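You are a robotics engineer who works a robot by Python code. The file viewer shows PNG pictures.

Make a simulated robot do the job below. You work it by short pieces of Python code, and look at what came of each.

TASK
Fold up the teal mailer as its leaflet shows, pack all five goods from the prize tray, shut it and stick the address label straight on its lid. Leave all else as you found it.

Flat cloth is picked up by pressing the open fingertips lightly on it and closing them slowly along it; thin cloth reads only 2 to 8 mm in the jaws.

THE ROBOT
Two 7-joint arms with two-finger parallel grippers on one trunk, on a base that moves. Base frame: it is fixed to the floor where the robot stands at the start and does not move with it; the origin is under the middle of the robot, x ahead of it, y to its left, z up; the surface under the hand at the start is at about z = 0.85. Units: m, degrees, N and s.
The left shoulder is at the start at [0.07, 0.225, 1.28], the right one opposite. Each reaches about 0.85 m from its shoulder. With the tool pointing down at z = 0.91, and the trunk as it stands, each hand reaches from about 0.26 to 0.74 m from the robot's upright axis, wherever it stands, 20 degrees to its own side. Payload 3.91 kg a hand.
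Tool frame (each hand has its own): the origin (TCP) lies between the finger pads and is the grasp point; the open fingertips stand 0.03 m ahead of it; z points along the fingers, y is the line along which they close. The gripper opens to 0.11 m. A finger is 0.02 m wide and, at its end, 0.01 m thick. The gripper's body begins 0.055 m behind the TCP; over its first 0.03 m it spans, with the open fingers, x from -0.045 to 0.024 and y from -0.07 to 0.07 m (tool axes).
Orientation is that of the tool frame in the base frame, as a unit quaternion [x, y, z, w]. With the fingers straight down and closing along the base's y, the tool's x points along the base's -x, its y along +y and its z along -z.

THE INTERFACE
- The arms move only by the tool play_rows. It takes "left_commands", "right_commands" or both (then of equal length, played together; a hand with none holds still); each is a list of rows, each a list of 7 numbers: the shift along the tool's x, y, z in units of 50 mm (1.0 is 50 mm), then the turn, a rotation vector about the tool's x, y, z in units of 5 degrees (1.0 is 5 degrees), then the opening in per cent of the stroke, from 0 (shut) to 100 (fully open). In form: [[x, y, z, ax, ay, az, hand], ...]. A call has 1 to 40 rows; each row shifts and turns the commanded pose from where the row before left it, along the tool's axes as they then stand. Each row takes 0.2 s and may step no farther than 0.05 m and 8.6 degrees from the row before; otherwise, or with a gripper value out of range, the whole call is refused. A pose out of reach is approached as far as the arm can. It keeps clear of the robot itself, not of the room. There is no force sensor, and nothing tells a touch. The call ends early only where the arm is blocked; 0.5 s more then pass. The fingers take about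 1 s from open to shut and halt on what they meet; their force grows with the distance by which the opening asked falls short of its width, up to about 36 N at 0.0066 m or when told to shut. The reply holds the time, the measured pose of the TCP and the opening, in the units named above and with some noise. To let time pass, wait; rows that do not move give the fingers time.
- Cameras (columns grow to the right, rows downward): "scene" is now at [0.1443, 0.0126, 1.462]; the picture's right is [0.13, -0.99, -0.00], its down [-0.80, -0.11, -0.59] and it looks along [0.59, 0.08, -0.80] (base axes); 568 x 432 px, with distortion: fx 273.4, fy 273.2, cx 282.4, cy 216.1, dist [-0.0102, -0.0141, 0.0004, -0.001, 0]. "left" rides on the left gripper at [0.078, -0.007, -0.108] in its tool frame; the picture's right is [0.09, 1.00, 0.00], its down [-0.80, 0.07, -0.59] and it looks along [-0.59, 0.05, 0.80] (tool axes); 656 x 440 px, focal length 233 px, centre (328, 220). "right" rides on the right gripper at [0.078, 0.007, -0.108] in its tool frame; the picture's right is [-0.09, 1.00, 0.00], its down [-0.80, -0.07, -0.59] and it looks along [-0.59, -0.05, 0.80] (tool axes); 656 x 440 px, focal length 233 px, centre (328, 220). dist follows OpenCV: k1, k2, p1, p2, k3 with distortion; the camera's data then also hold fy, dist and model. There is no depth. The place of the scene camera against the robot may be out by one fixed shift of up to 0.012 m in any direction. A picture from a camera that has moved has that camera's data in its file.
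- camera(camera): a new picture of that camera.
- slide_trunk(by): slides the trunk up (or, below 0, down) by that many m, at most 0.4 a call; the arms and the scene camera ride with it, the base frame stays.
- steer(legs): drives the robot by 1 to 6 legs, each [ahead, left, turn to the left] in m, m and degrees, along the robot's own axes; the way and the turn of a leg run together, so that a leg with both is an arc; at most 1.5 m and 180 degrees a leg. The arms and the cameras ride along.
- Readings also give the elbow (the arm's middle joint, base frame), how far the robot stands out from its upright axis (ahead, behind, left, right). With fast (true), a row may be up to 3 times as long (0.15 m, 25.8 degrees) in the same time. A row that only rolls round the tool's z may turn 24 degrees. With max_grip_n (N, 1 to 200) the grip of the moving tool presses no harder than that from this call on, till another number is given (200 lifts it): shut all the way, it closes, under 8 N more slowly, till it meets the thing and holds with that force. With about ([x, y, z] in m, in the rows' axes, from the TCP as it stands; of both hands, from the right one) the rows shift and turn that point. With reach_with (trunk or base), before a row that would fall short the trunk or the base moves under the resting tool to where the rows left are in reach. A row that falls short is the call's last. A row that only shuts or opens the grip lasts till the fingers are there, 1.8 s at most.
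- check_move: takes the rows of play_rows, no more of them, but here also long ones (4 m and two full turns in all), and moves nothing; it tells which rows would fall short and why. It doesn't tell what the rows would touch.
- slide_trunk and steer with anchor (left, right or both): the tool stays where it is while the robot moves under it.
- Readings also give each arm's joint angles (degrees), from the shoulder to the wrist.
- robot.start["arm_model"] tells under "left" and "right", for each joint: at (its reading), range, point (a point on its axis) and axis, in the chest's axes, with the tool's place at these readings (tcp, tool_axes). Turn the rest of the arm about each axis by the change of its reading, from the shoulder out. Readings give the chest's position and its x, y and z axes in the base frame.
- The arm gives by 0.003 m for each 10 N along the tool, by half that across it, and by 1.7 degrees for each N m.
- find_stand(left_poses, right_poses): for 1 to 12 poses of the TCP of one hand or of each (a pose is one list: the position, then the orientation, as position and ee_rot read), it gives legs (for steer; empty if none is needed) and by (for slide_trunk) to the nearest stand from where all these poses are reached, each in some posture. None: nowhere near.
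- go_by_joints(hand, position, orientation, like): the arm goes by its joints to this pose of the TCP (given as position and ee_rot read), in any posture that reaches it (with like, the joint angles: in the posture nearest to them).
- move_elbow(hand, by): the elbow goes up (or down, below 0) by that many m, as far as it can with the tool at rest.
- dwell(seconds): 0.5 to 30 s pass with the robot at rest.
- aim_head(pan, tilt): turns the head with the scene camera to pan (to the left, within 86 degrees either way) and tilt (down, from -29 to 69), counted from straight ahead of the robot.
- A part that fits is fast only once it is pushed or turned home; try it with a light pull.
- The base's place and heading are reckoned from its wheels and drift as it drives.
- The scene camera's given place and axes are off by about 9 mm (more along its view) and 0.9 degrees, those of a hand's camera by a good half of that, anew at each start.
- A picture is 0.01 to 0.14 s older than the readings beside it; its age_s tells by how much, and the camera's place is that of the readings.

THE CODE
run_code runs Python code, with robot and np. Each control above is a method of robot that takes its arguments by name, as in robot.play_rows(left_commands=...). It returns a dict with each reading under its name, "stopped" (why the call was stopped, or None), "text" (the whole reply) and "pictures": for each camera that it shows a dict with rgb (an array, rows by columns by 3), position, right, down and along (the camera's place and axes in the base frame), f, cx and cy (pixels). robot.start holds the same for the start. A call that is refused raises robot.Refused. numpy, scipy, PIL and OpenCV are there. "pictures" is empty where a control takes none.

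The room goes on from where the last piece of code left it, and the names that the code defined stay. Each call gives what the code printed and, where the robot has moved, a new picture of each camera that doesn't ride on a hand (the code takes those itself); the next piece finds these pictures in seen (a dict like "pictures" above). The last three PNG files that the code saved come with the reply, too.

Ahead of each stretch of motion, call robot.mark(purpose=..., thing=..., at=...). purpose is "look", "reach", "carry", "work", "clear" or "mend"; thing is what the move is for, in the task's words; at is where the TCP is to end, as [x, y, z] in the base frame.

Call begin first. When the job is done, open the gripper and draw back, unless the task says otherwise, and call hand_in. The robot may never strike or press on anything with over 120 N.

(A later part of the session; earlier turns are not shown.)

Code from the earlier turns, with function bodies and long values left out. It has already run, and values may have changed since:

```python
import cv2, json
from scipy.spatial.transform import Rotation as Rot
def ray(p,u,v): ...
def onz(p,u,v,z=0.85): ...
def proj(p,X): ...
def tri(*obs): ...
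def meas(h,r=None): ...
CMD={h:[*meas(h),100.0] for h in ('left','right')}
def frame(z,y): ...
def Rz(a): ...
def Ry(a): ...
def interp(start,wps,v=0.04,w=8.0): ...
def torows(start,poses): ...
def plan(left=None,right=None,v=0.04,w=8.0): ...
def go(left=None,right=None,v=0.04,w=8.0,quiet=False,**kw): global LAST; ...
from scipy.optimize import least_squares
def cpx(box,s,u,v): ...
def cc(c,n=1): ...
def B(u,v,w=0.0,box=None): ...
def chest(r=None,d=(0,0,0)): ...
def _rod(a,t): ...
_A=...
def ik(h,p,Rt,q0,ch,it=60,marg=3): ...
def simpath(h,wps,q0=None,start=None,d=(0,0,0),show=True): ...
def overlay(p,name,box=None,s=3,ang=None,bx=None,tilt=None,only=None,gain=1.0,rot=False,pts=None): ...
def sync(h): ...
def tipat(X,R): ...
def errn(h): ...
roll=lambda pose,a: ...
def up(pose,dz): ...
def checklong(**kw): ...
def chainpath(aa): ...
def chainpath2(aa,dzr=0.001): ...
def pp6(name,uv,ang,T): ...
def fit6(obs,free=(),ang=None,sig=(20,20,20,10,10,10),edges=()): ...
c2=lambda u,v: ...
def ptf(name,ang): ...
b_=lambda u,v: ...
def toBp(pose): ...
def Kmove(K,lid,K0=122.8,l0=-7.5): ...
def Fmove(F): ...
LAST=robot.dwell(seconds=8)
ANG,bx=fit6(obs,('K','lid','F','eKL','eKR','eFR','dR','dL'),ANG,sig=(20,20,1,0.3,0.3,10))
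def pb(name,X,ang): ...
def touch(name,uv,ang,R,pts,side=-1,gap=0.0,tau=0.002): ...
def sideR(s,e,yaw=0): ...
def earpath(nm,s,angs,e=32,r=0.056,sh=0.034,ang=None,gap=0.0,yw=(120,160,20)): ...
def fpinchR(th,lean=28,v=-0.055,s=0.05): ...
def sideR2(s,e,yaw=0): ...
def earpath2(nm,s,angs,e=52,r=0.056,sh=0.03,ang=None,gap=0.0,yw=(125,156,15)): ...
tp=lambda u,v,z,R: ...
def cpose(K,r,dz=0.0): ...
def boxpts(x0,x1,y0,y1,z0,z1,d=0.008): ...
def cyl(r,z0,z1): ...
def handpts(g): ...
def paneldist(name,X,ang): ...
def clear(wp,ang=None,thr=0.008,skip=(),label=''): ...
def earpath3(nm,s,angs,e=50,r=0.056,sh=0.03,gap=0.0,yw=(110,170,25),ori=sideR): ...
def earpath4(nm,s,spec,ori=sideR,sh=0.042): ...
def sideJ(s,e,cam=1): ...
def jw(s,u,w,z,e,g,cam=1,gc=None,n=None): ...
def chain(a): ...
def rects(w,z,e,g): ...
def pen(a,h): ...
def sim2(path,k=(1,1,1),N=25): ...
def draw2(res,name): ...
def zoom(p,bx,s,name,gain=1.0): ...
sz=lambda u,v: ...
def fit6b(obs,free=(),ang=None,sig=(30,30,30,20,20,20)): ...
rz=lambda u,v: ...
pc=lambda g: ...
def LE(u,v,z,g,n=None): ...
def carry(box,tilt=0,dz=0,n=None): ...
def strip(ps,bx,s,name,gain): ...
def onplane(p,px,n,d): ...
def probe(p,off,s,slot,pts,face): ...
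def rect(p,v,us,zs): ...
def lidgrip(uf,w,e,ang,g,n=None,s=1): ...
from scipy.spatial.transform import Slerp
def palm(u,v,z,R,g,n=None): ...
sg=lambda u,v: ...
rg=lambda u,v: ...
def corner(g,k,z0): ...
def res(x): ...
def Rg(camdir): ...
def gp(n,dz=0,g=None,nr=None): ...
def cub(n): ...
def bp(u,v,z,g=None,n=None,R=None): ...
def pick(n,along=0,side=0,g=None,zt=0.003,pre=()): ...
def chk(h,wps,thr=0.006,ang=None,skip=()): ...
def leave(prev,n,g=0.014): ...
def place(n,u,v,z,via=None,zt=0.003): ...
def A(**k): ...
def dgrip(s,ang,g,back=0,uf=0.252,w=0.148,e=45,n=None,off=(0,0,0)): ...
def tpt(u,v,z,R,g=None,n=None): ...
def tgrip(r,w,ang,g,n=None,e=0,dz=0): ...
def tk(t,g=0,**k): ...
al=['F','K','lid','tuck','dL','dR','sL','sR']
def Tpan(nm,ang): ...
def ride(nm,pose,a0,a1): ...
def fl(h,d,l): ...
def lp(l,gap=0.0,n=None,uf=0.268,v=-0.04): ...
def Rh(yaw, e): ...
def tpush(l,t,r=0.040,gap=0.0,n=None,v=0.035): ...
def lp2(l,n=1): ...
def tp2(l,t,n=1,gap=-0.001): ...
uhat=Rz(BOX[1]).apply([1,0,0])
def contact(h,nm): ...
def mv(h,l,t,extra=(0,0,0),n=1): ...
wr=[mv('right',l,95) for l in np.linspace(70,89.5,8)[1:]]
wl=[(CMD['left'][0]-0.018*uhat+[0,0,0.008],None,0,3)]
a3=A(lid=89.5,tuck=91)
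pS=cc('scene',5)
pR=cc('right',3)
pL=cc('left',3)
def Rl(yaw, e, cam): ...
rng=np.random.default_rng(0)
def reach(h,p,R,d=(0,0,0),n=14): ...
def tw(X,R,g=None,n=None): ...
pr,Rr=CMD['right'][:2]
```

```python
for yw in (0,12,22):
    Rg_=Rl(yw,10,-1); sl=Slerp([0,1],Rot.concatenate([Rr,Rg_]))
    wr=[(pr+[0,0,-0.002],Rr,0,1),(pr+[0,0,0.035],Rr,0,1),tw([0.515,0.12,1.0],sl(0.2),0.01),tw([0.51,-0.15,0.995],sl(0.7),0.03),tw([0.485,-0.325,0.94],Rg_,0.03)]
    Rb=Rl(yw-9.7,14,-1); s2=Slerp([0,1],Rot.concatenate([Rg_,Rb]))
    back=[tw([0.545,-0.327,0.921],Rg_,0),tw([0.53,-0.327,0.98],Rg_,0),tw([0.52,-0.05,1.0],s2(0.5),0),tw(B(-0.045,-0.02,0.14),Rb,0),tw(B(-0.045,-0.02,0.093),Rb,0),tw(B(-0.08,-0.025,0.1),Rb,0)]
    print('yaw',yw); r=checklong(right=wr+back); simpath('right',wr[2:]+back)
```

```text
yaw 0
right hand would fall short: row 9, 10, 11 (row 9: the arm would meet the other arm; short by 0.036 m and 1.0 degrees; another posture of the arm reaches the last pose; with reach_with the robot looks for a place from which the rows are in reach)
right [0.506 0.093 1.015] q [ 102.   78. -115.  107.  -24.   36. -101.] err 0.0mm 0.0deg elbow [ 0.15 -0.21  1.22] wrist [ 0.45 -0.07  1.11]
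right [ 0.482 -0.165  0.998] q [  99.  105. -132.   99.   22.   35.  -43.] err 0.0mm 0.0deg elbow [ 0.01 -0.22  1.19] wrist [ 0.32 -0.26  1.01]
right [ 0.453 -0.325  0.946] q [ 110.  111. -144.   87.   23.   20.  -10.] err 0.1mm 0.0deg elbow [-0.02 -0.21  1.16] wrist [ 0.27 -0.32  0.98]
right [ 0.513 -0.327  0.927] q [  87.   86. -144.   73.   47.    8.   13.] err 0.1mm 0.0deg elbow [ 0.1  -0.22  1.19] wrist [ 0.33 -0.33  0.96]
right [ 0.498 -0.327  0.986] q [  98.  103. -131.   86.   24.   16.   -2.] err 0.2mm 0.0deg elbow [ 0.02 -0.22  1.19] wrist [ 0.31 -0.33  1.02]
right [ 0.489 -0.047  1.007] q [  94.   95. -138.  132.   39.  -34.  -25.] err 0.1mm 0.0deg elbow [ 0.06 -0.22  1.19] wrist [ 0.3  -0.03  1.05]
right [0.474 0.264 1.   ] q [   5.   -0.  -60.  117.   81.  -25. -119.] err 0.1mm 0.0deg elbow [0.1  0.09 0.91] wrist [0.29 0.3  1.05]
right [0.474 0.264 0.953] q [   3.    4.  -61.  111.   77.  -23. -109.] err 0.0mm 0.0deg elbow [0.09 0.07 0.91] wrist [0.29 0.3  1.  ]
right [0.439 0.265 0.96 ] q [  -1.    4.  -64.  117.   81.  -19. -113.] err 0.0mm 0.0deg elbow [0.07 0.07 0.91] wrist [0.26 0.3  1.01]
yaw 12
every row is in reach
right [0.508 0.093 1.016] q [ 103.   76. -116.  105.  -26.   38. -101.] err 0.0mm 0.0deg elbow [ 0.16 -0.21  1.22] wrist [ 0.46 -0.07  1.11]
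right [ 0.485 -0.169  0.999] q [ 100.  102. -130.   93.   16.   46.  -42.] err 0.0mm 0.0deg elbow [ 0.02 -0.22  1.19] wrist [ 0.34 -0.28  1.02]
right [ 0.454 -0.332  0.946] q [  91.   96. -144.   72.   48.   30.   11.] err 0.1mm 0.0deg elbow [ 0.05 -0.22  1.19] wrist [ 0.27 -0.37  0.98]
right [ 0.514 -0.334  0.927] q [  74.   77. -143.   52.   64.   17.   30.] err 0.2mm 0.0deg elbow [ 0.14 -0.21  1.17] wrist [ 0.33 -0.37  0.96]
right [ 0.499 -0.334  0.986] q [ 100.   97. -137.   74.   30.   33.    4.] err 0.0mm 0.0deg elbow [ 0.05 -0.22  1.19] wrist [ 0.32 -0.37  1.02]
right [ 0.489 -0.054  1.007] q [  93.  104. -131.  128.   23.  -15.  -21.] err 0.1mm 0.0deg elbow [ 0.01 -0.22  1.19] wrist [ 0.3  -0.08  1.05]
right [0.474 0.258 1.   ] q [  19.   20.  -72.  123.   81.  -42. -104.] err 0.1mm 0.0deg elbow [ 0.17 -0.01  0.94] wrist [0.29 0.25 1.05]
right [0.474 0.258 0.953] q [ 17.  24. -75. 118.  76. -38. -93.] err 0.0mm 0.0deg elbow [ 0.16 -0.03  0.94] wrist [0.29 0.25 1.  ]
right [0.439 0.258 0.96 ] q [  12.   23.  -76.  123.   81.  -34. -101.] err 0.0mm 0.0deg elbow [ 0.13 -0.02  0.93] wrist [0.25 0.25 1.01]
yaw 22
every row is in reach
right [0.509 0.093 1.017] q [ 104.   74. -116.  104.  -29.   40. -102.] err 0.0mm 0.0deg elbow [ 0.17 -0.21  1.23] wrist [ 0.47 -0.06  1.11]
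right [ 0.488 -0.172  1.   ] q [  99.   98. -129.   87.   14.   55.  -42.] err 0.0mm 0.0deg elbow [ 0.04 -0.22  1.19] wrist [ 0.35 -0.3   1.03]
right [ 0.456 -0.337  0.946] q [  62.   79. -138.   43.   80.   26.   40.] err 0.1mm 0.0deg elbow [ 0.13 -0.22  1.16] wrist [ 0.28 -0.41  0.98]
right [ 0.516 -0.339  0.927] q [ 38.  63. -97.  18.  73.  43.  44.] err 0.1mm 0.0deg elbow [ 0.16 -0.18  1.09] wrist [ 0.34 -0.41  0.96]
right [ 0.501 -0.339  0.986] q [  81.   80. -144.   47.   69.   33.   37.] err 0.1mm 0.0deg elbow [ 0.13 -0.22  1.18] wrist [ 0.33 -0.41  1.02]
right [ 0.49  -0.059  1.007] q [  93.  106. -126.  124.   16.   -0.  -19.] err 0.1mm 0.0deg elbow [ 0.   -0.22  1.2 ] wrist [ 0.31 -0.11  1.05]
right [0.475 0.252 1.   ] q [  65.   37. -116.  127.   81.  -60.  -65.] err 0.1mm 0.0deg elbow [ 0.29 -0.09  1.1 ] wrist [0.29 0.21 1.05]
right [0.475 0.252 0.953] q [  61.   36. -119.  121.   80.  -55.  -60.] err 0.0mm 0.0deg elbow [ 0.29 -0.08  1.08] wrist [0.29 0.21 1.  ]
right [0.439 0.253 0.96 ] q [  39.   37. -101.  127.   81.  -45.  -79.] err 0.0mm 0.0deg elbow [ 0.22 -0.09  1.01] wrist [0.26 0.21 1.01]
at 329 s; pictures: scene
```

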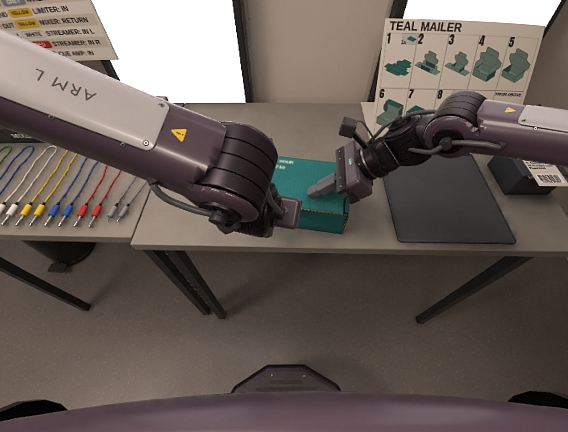

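```python
Rg_=Rl(10,10,-1); sl=Slerp([0,1],Rot.concatenate([Rr,Rg_]))
wr=[(pr+[0,0,0.035],Rr,0,1),tw([0.52,0.12,1.0],sl(0.2),0.01),tw([0.515,-0.15,0.995],sl(0.7),0.03),tw([0.49,-0.325,0.932],Rg_,0.03)]
wl=[tpt(-0.095,0.075,0.125,Rh(-25,55),0),tpt(0.015,0.13,0.125,Rh(-85,52),0)]
print(chk('left',wl,thr=0.01),chk('right',wr,thr=0.01))
Q,n=plan(wl,wr,0.045,8.5)
r=robot.check_move(left_commands=torows(CMD['left'],Q['left']),right_commands=torows(CMD['right'],Q['right'])); print(r['text'][:300],n)
if 'every row' in r['text']:
    robot.mark(purpose='work',thing='lid',at=list(pr+[0,0,-0.0025]))
    go(right=[(pr+[0,0,-0.0025],Rr,0,2)],quiet=True); print(errn('right'))
    robot.mark(purpose='reach',thing='address label',at=list(wr[-1][0]))
    ok=go(left=wl,right=wr,v=0.045,w=8.5)
    pS=cc('scene',5); overlay(pS,'o.png',bx=(220,130,380,250),s=7,only=['F','lid','sL','sR'],gain=1.4)
    pR=cc('right',3); zoom(pR,(0,0,656,440),2,'r.png',1.1)
    pL=cc('left',3); overlay(pL,'l.png',s=2,only=['F','lid','sL','sR'],gain=1.3)
```

```text
clear
clear
True True
every row is in reach 19
[-0.1  0.8  0.7]
left p [0.5904 0.4189 1.0017] err mm [-0.7  2.8 -0.5] rot err [ 0.  -0.1  0.4] open 0.0002 q [111.7, 34.1, -127.9, 78.3, -33.6, 48.5, -121.0]
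right p [ 0.4587 -0.3286  0.9387] err mm [-0.3  1.9  1.1] rot err [ 0.2 -0.  -0.2] open 0.03 q [83.2, 93.7, -140.7, 71.8, 52.3, 25.1, 12.9]
at 334 s; pictures: scene, o.png, r.png, l.png
```

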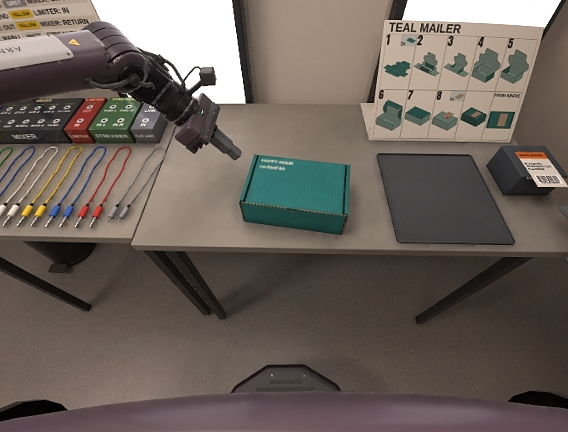

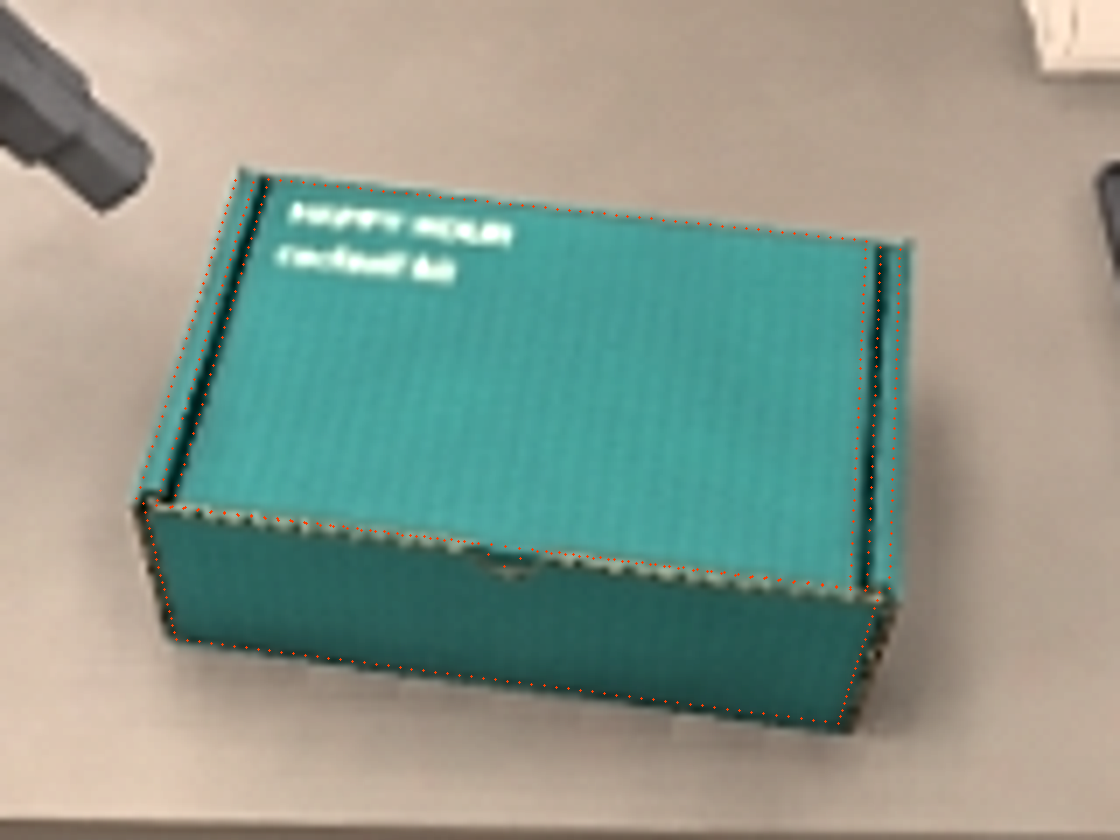

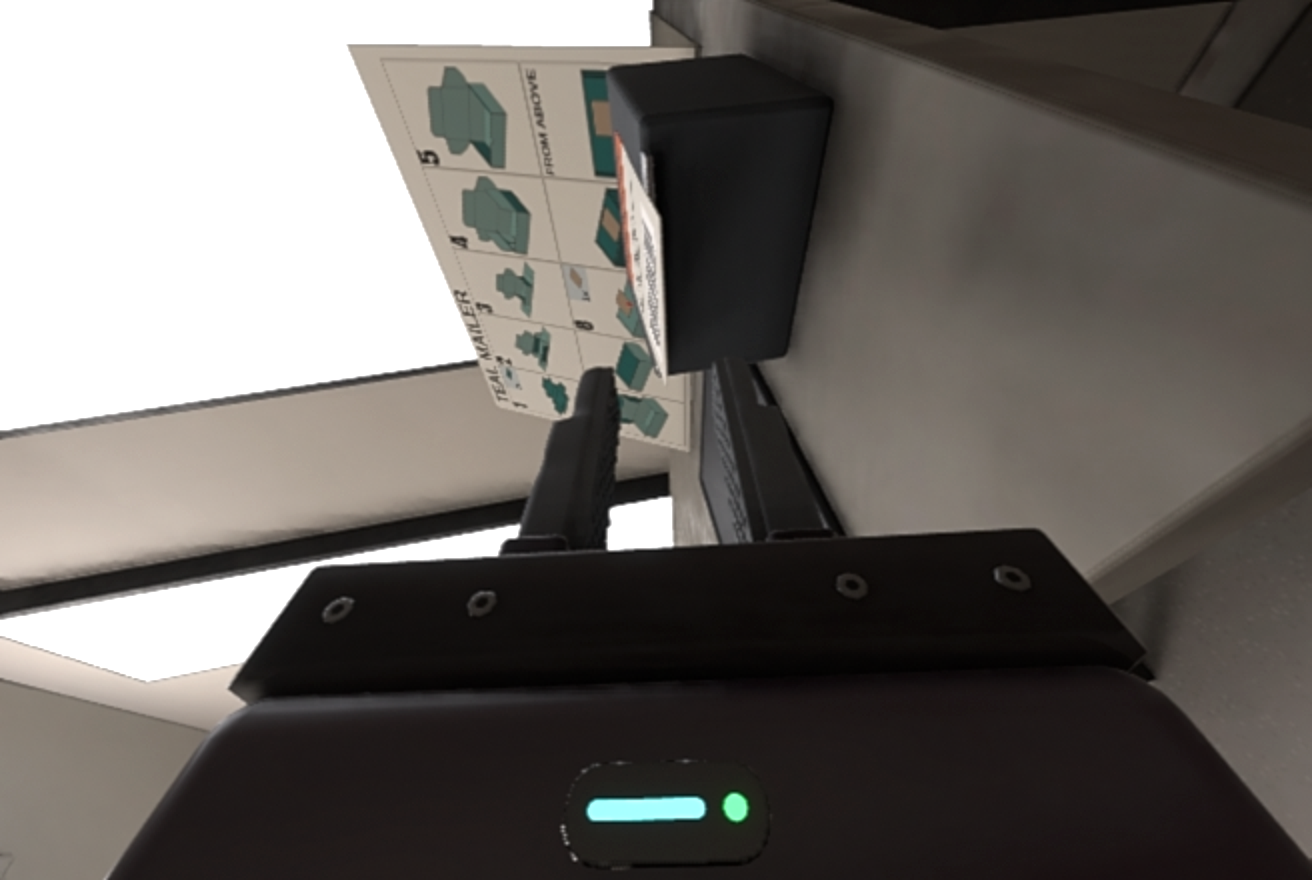

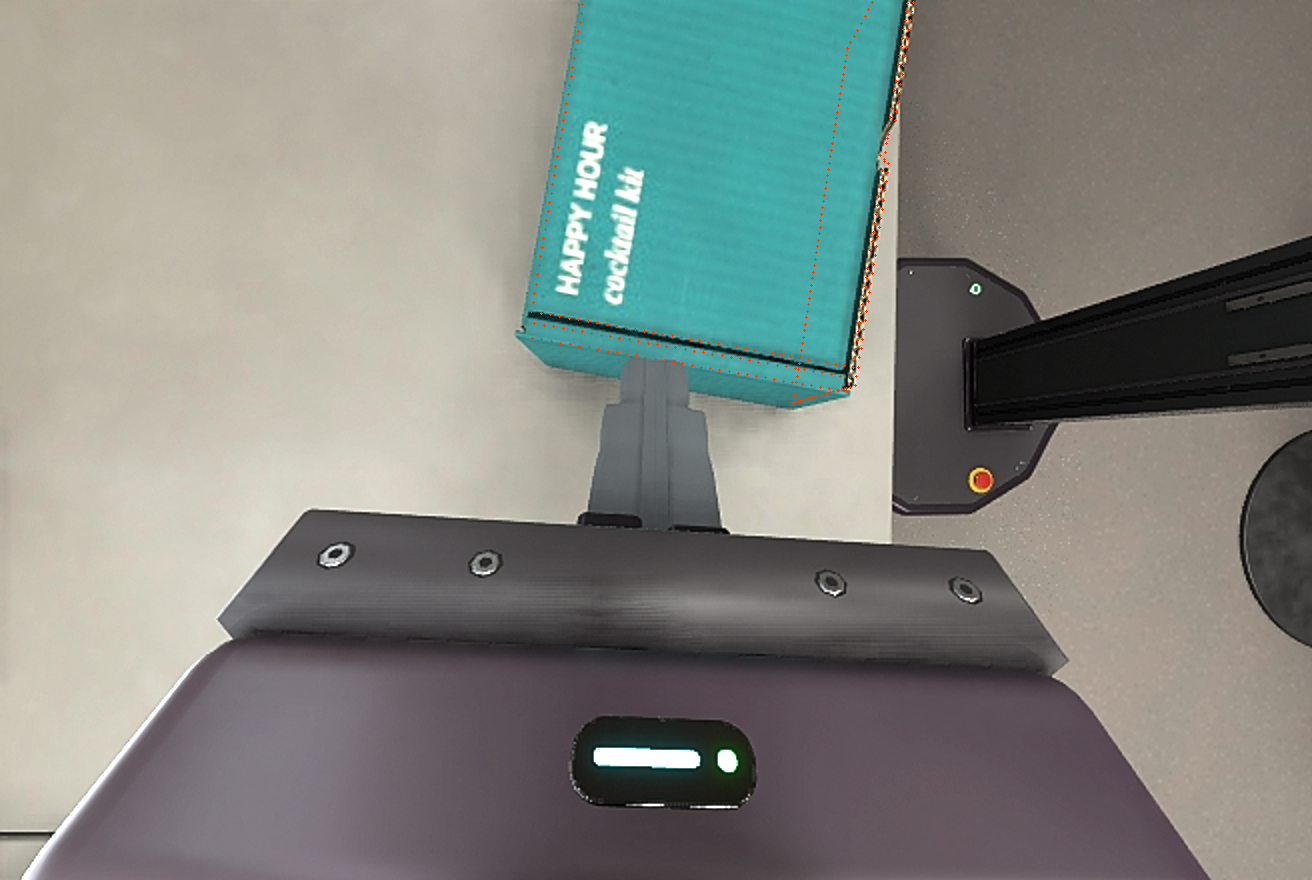

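```python
pS=cc('scene',8); pR=cc('right',6)
zoom(pS,(478,135,568,225),12,'s.png',1.2); zoom(pR,(280,20,430,210),6,'r.png',1.3); zoom(pS,(430,85,520,140),12,'l.png',1.2)
```

```text
at 334 s; pictures: s.png, r.png, l.png
```

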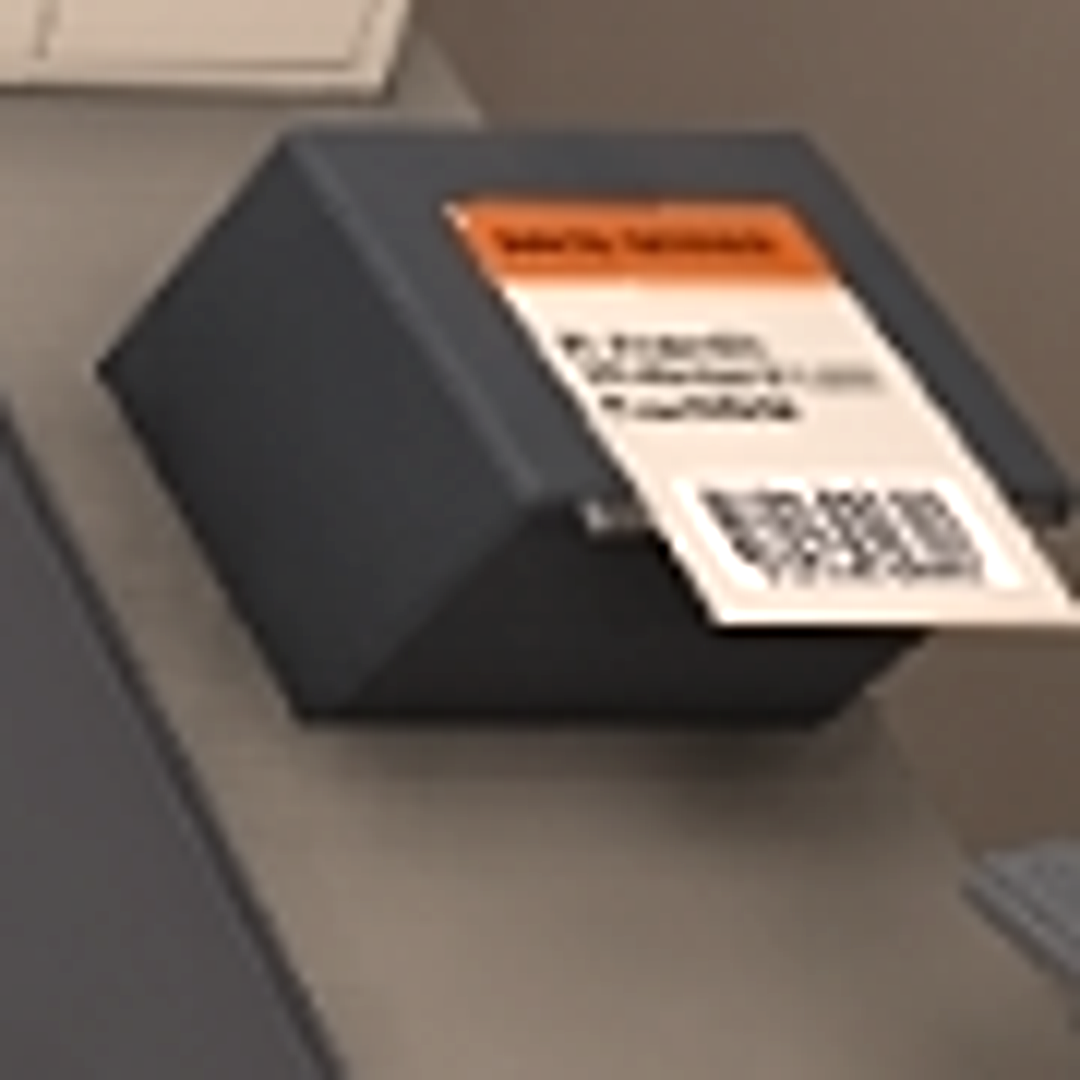

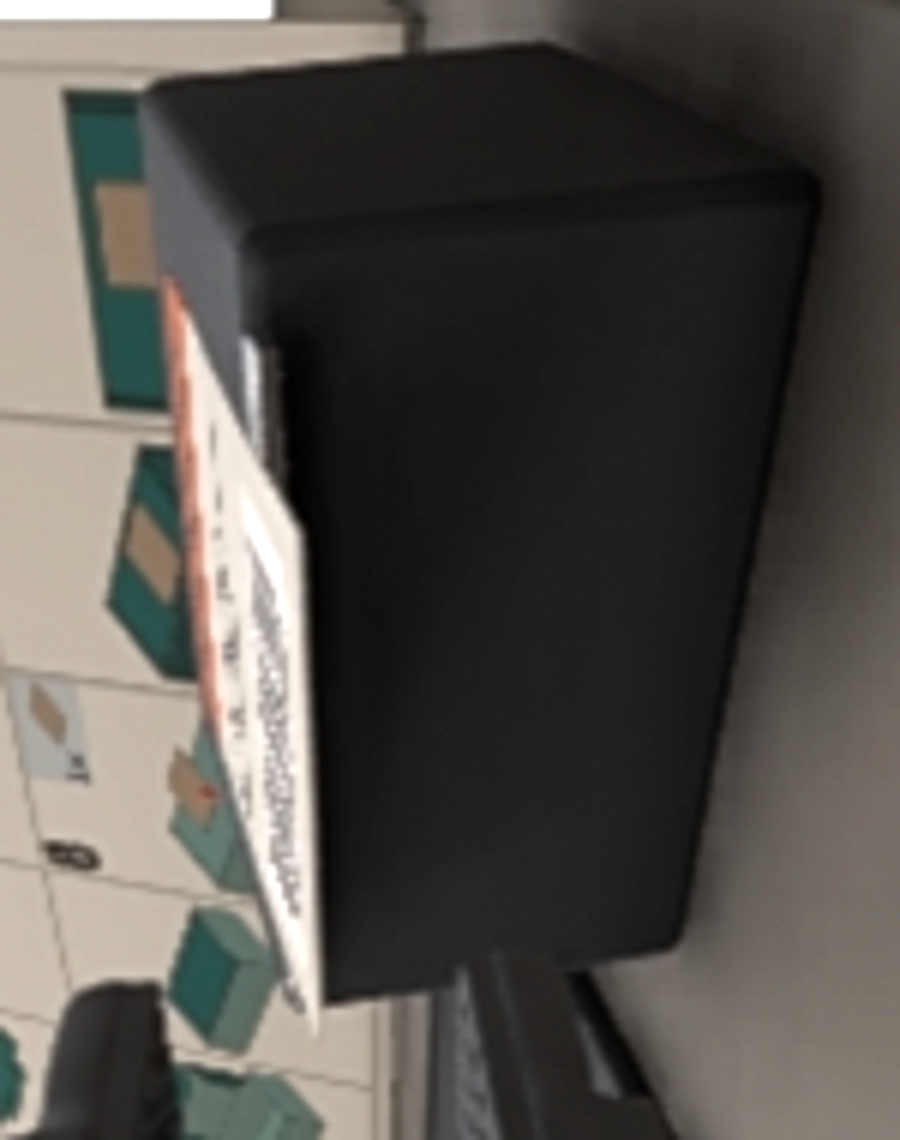

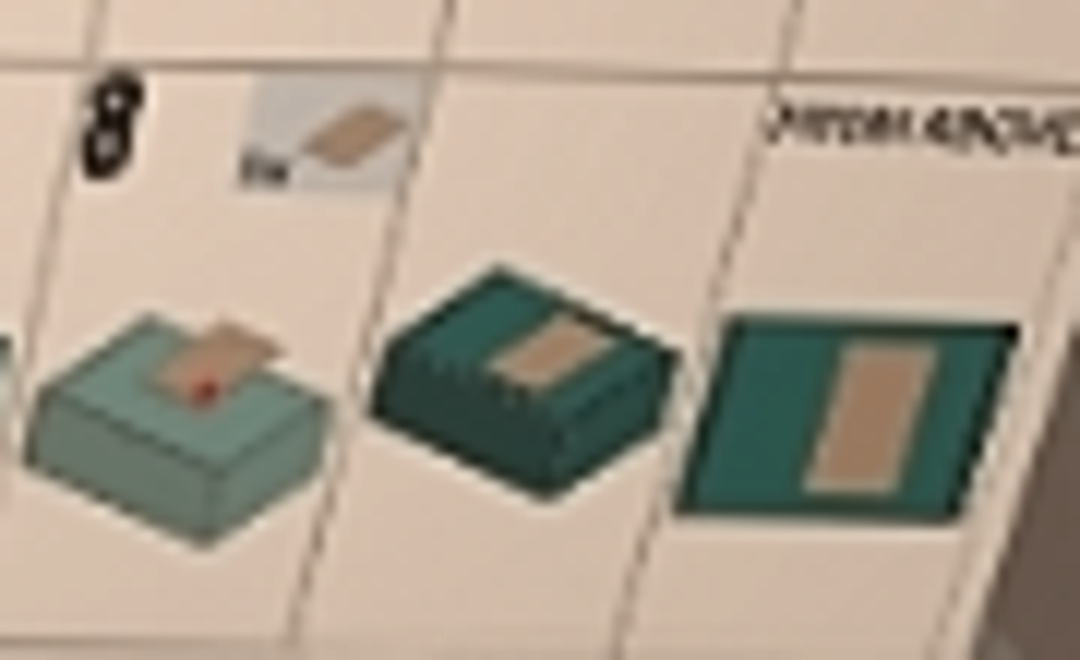

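```python
sb=(478,135); rb=(280,20)
NL,r1=tri((pS,*cpx(sb,12,714,627)),(pR,*cpx(rb,6,318,1040))); FR,r2=tri((pS,*cpx(sb,12,785,206)),(pR,*cpx(rb,6,167,272))); FL,r3=tri((pS,*cpx(sb,12,443,203)),(pR,*cpx(rb,6,204,712)))
print('NL',np.round(NL,4),np.round(r1,4),'FR',np.round(FR,4),np.round(r2,4),'FL',np.round(FL,4),np.round(r3,4))
d_=ray(pR,*cpx(rb,6,303,527)); o_=np.array(pR['position']); print('cam',o_)
for t in (NL[0],): NR=o_+d_*(t-o_[0])/d_[0]; print('NR',np.round(NR,4))
for z in (NL[2],FL[2],0.92):
    print(round(z,4),[np.round(onz(pS,*cpx(sb,12,*q),z),4).tolist() for q in ((714,627),(1075,628),(443,203),(785,206),(1070,610))])
X,r=tri((pS,*cpx(sb,12,1075,505)),(pR,*cpx(rb,6,245,232))); print('disp FRtop',np.round(X,4),r)
print('disp bottom',np.round(onz(pR,*cpx(rb,6,820,180),0.8495),4),np.round(onz(pS,*cpx(sb,12,830,722),0.8495),4),np.round(onz(pR,*cpx(rb,6,678,945),0.8495),4),np.round(onz(pS,*cpx(sb,12,305,722),0.8495),4))
# leaflet from-above homography
src=np.float32([[726,316],[1020,325],[955,522],[673,516]]); dst=np.float32([[0.0755,0.117],[0.0755,-0.117],[-0.0755,-0.117],[-0.0755,0.117]])
H=cv2.getPerspectiveTransform(src,dst); print(np.round(cv2.perspectiveTransform(np.float32([[[843,340],[938,343],[895,495],[803,492]]]),H),4))
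```

```text
NL [ 0.535  -0.2843  0.9242] [0.0036 0.0036] FR [ 0.6463 -0.3608  0.9257] [0.002 0.002] FL [ 0.6465 -0.2833  0.9269] [0.0023 0.0023]
cam [ 0.3746 -0.4215  0.9546]
NR [ 0.535  -0.3608  0.9262]
0.9242 [[0.5309, -0.2793, 0.9242], [0.53, -0.3542, 0.9242], [0.6466, -0.2832, 0.9242], [0.6457, -0.3595, 0.9242], [0.5345, -0.3559, 0.9242]]
0.9269 [[0.5287, -0.276, 0.9269], [0.5278, -0.3505, 0.9269], [0.6437, -0.2799, 0.9269], [0.6428, -0.3558, 0.9269], [0.5322, -0.3522, 0.9269]]
0.92 [[0.5344, -0.2845, 0.92], [0.5335, -0.36, 0.92], [0.6511, -0.2884, 0.92], [0.6502, -0.3654, 0.92], [0.538, -0.3618, 0.92]]
disp FRtop [ 0.5656 -0.381   0.9231] [0.0032894487620524853, 0.0032894487620522255]
disp bottom [ 0.5774 -0.3791  0.8495] [ 0.5658 -0.383   0.8495] [ 0.579  -0.2589  0.8495] [ 0.5675 -0.2642  0.8495]
[[[ 0.0607  0.02  ]
  [ 0.0606 -0.0562]
  [-0.0552 -0.06  ]
  [-0.0545  0.0164]]]
at 334 s; pictures: none, as the robot has not moved
```

```python
LL,LW=0.116,0.076
def lab(c,yaw,pitch=0): return c+(Rz(yaw)*Ry(pitch)).apply([[0,LW/2,0],[0,-LW/2,0],[LL,LW/2,0],[LL,-LW/2,0]])
q=np.array([cpx(rb,6,*x) for x in ((318,1040),(303,527),(204,712),(167,272))])
s_=least_squares(lambda x: np.r_[(proj(pR,lab(x[:3],x[3],x[4]))-q).ravel(),x[4]*0.3],[0.535,-0.322,0.925,0,0]); print(np.round(s_.x,4),np.round(s_.fun,1))
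LC=s_.x[:3].copy()
Rg_=Rl(10,3,-1)
tgt=tw([0.5*(LC[0]+0.533)+0.012,0.5*(LC[1]-0.321),LC[2]],Rg_,0.03)
print(np.round(tgt[0]+Rg_.apply([0,0,0.032]),4))
sync('right')
wr=[(tgt[0]-0.025*Rg_.apply([0,0,1]),Rg_,tgt[2],2),tgt+(2,)]
r=robot.check_move(right_commands=torows(CMD['right'],interp(CMD['right'],wr))); print(r['text'][:300])
```

```text
[ 0.5373 -0.3221  0.9262  0.3153 -0.5683] [ 1.   0.8 -0.7 -0.3  0.5 -1.7 -0.5  1.  -0.2]
[ 0.5471 -0.3216  0.9262]
every row is in reach
at 334 s; pictures: scene
```

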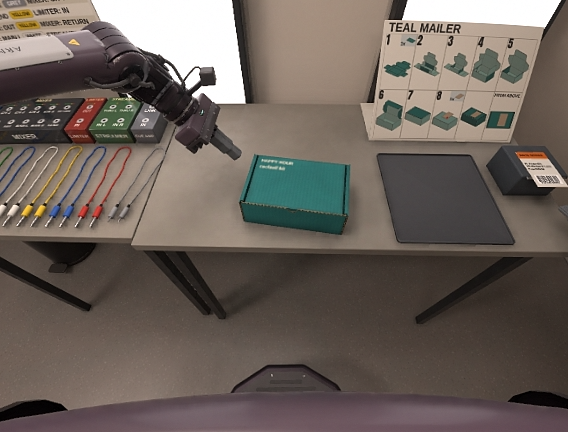

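```python
robot.mark(purpose='reach',thing='address label',at=list(tgt[0]))
ok=go(right=wr)
pS=cc('scene',6); pR=cc('right',5)
zoom(pS,(478,135,568,225),12,'s.png',1.2); overlay(pR,'r.png',s=5,bx=(260,40,420,280),only=[],gain=1.6,pts=lab(LC,0.3))
```

```text
left p [0.5904 0.4185 1.0017] err mm [-0.7  2.4 -0.5] rot err [ 0.  -0.1  0.4] open 0.0002 q [111.8, 34.1, -127.9, 78.4, -33.7, 48.5, -120.9]
right p [ 0.517  -0.3289  0.9275] err mm [ 1.3 -1.8 -0.4] rot err [-0.2  0.2  0.1] open 0.03 q [57.6, 75.1, -128.0, 49.6, 70.1, 12.3, 29.5]
at 336 s; pictures: scene, s.png, r.png
```

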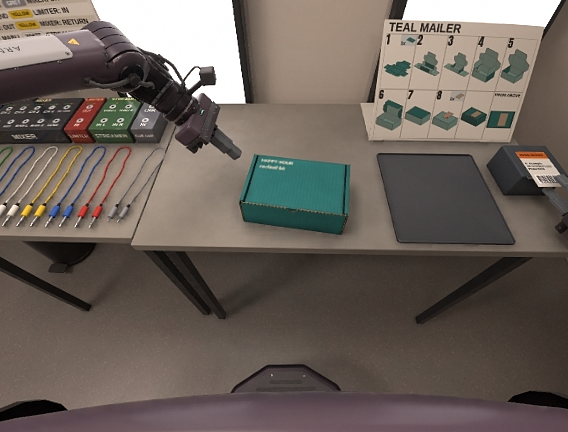

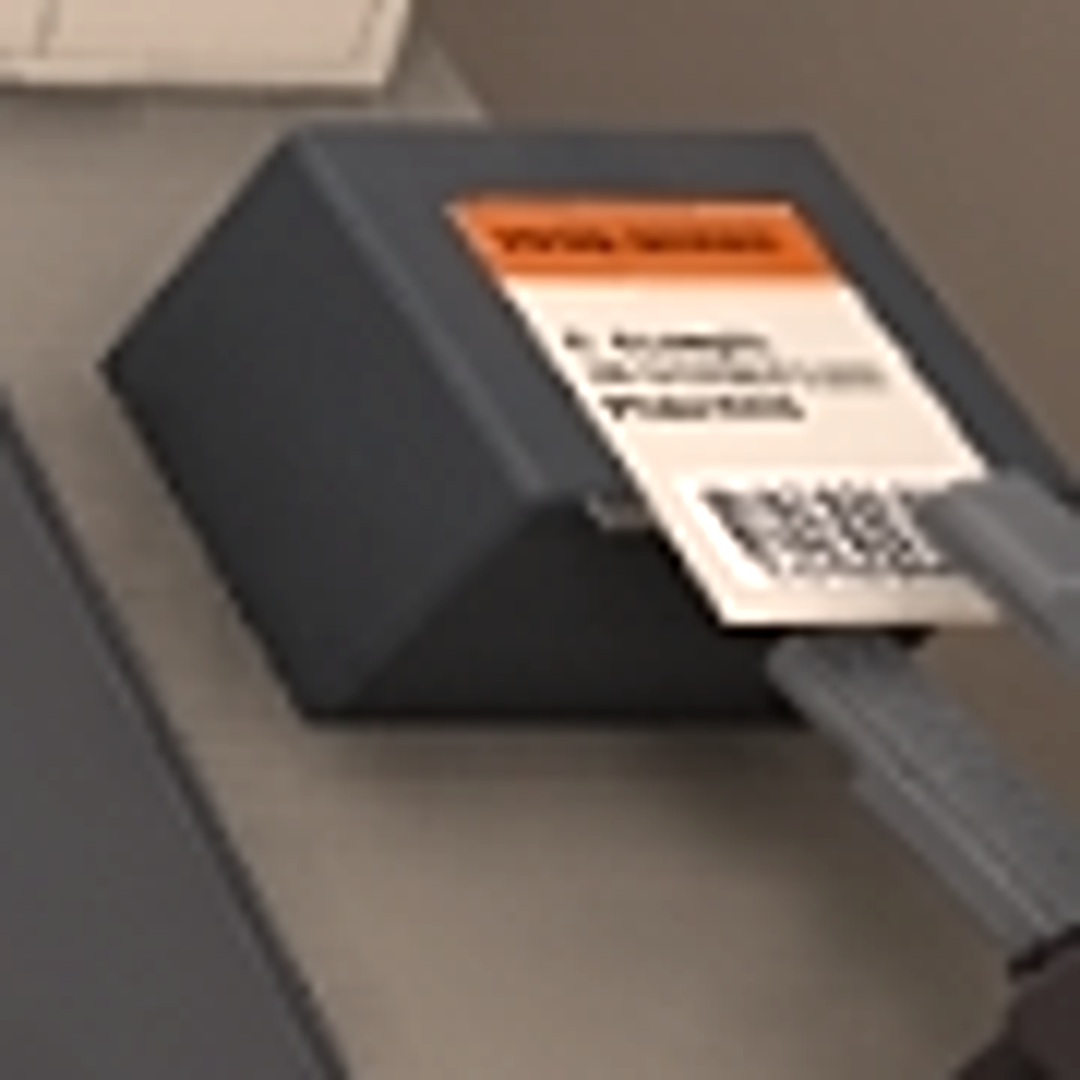

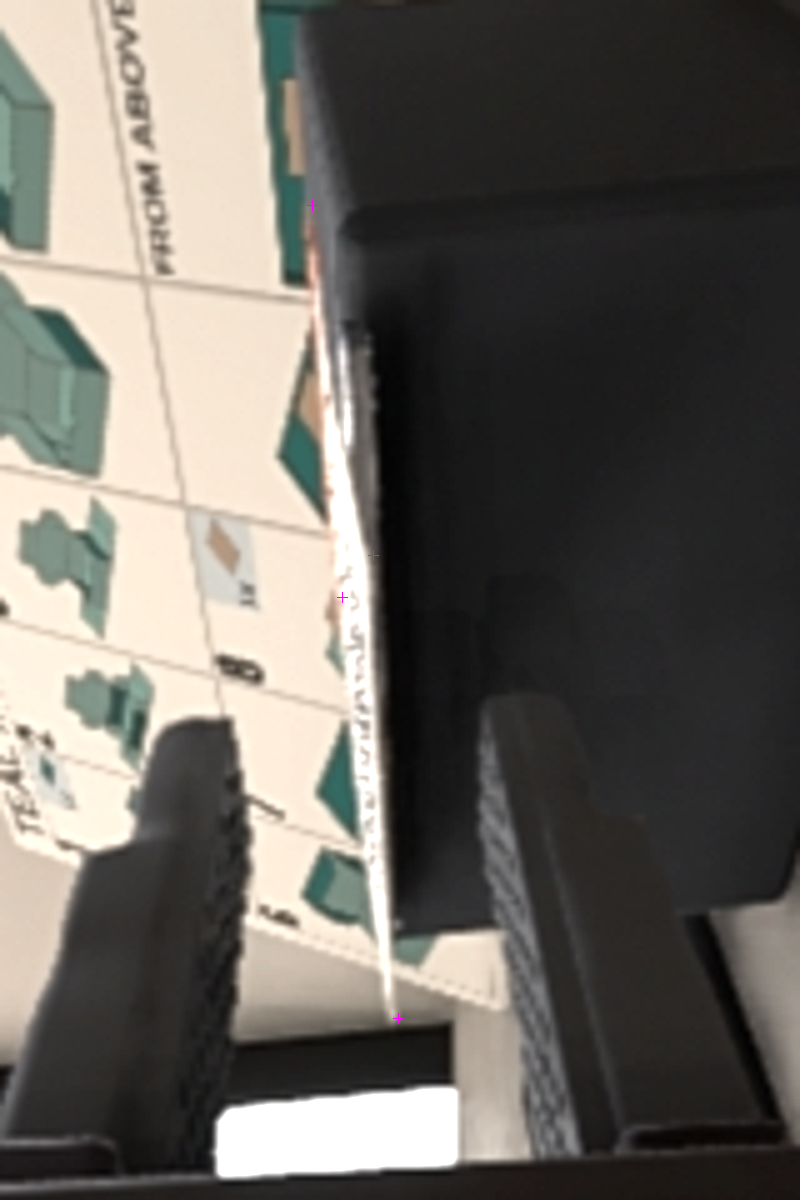

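```python
p0=CMD['right'][0]+[0,0,-0.0013]
go(right=[(p0,None,None,1),(None,None,0,1)],max_grip_n=20)
pR0=cc('right',4); pS0=cc('scene',4); G0=meas('right')
robot.mark(purpose='carry',thing='address label',at=list(B(-0.07,-0.02,0.1)))
go(right=[(p0+[-0.010,0,0.008],None,0,3)])
pS=cc('scene',5); pR=cc('right',4)
zoom(pS,(478,135,568,225),12,'s.png',1.2); zoom(pR,(260,40,420,280),5,'r.png',1.6); zoom(pR0,(260,40,420,280),5,'r0.png',1.6)
```

```text
left p [0.5904 0.4186 1.0018] err mm [-0.7  2.5 -0.4] rot err [ 0.  -0.1  0.4] open 0.0002 q [111.8, 34.1, -127.9, 78.3, -33.7, 48.5, -120.9]
right p [ 0.517  -0.329   0.9273] err mm [ 1.3 -1.9  0.7] rot err [ 0.2 -0.2  0. ] open 0.0004 q [56.4, 74.5, -127.4, 48.6, 70.9, 11.8, 30.5]
left p [0.5908 0.4184 1.0015] err mm [-0.3  2.3 -0.7] rot err [0.  0.  0.2] open 0.0002 q [111.8, 34.1, -127.9, 78.3, -33.7, 48.5, -120.9]
right p [ 0.5047 -0.3287  0.933 ] err mm [-1.  -1.6 -1.6] rot err [0.1 0.2 0.3] open 0.0003 q [55.5, 78.5, -122.9, 53.9, 68.5, 15.2, 26.6]
at 339 s; pictures: scene, s.png, r.png, r0.png
```

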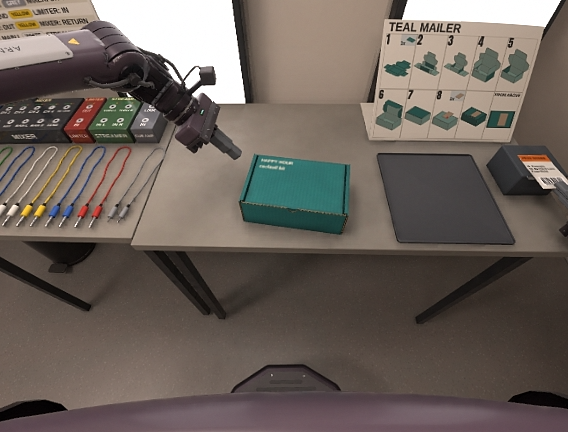

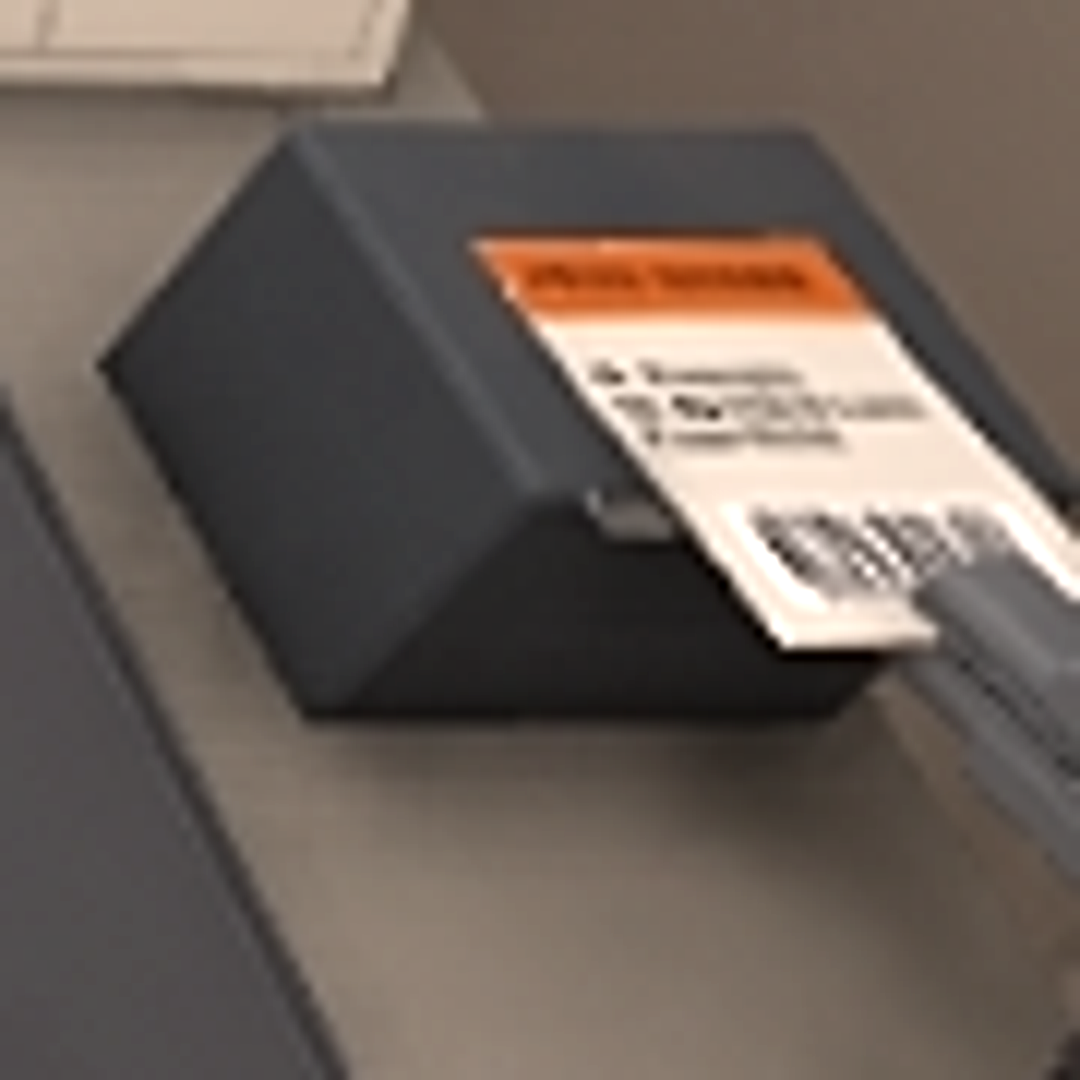

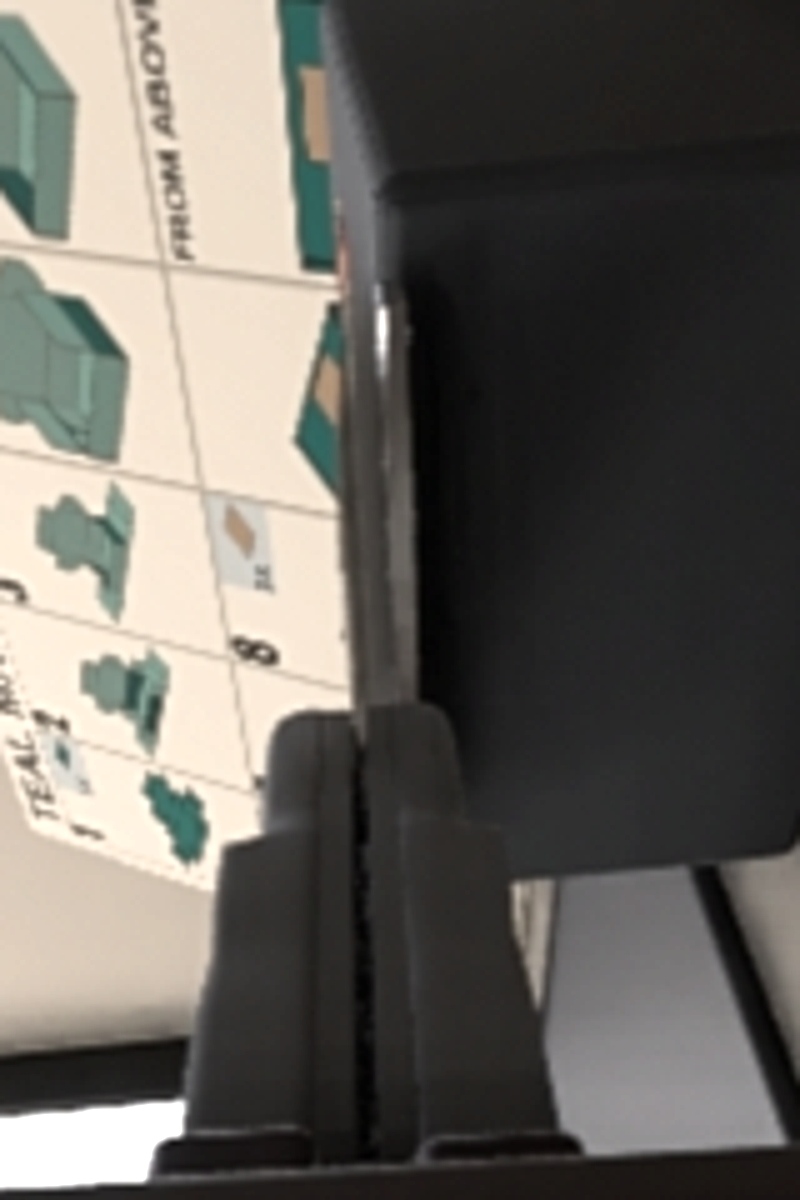

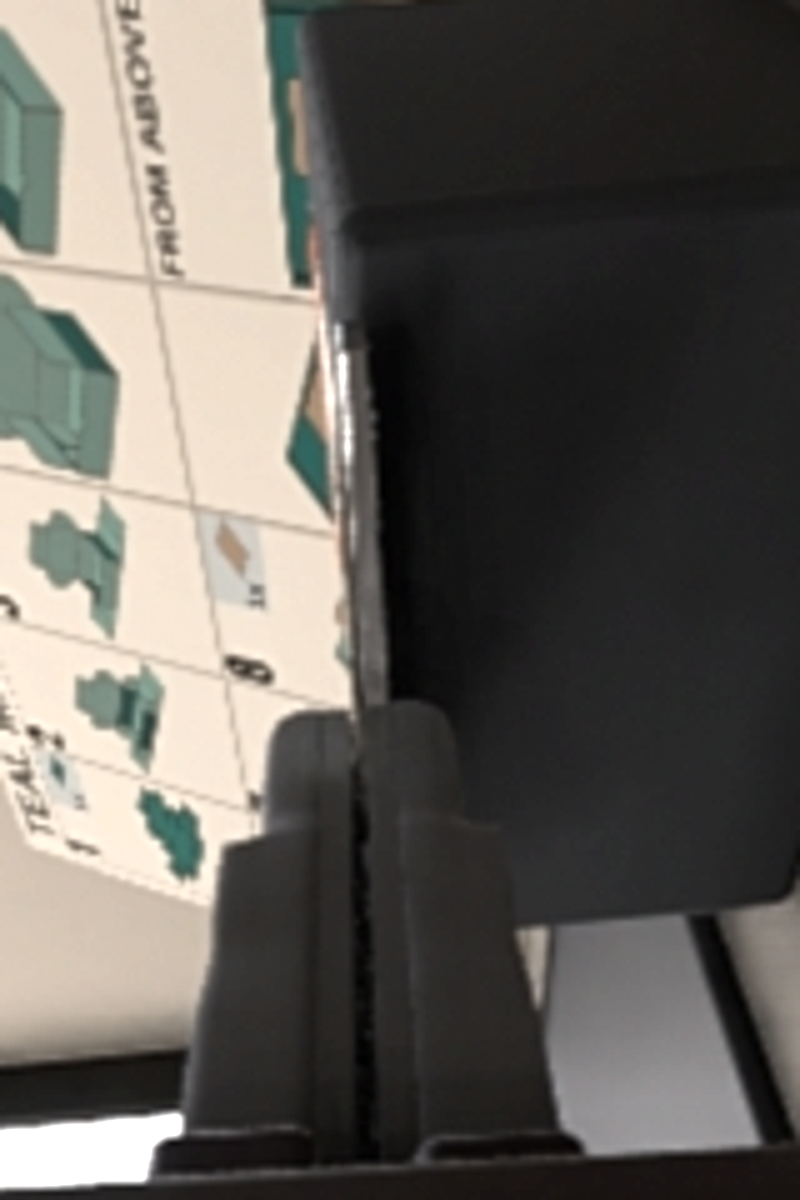

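```python
tipw=lambda h: CMD[h][0]+CMD[h][1].apply([0,0,0.032])
t0=tipw('right')
wr=[tw(t0+[-0.012,0.004,0.035],Rg_,0,2),tw([0.52,-0.27,1.01],Rl(9,4,-1),0),tw([0.53,-0.15,1.03],Rl(7,5,-1),0)]
r=robot.check_move(right_commands=torows(CMD['right'],interp(CMD['right'],wr))); print(r['text'][:300])
ok=go(right=wr,v=0.035)
pS=cc('scene',5); pR=cc('right',4); pL=cc('left',2)
zoom(pS,(420,90,568,230),7,'s.png',1.1); zoom(pR,(260,40,440,280),5,'r.png',1.2)
```

```text
every row is in reach
left p [0.5903 0.4174 1.002 ] err mm [-0.8  1.3 -0.2] rot err [0.  0.  0.2] open 0.0002 q [111.8, 34.0, -127.8, 78.3, -33.7, 48.5, -120.9]
right p [ 0.4964 -0.1549  1.0313] err mm [-2.  -1.  -1.5] rot err [-0.1 -0.1  0.4] open 0.0001 q [64.9, 105.8, -105.3, 115.5, 34.0, 0.9, -9.9]
at 341 s; pictures: scene, s.png, r.png
```

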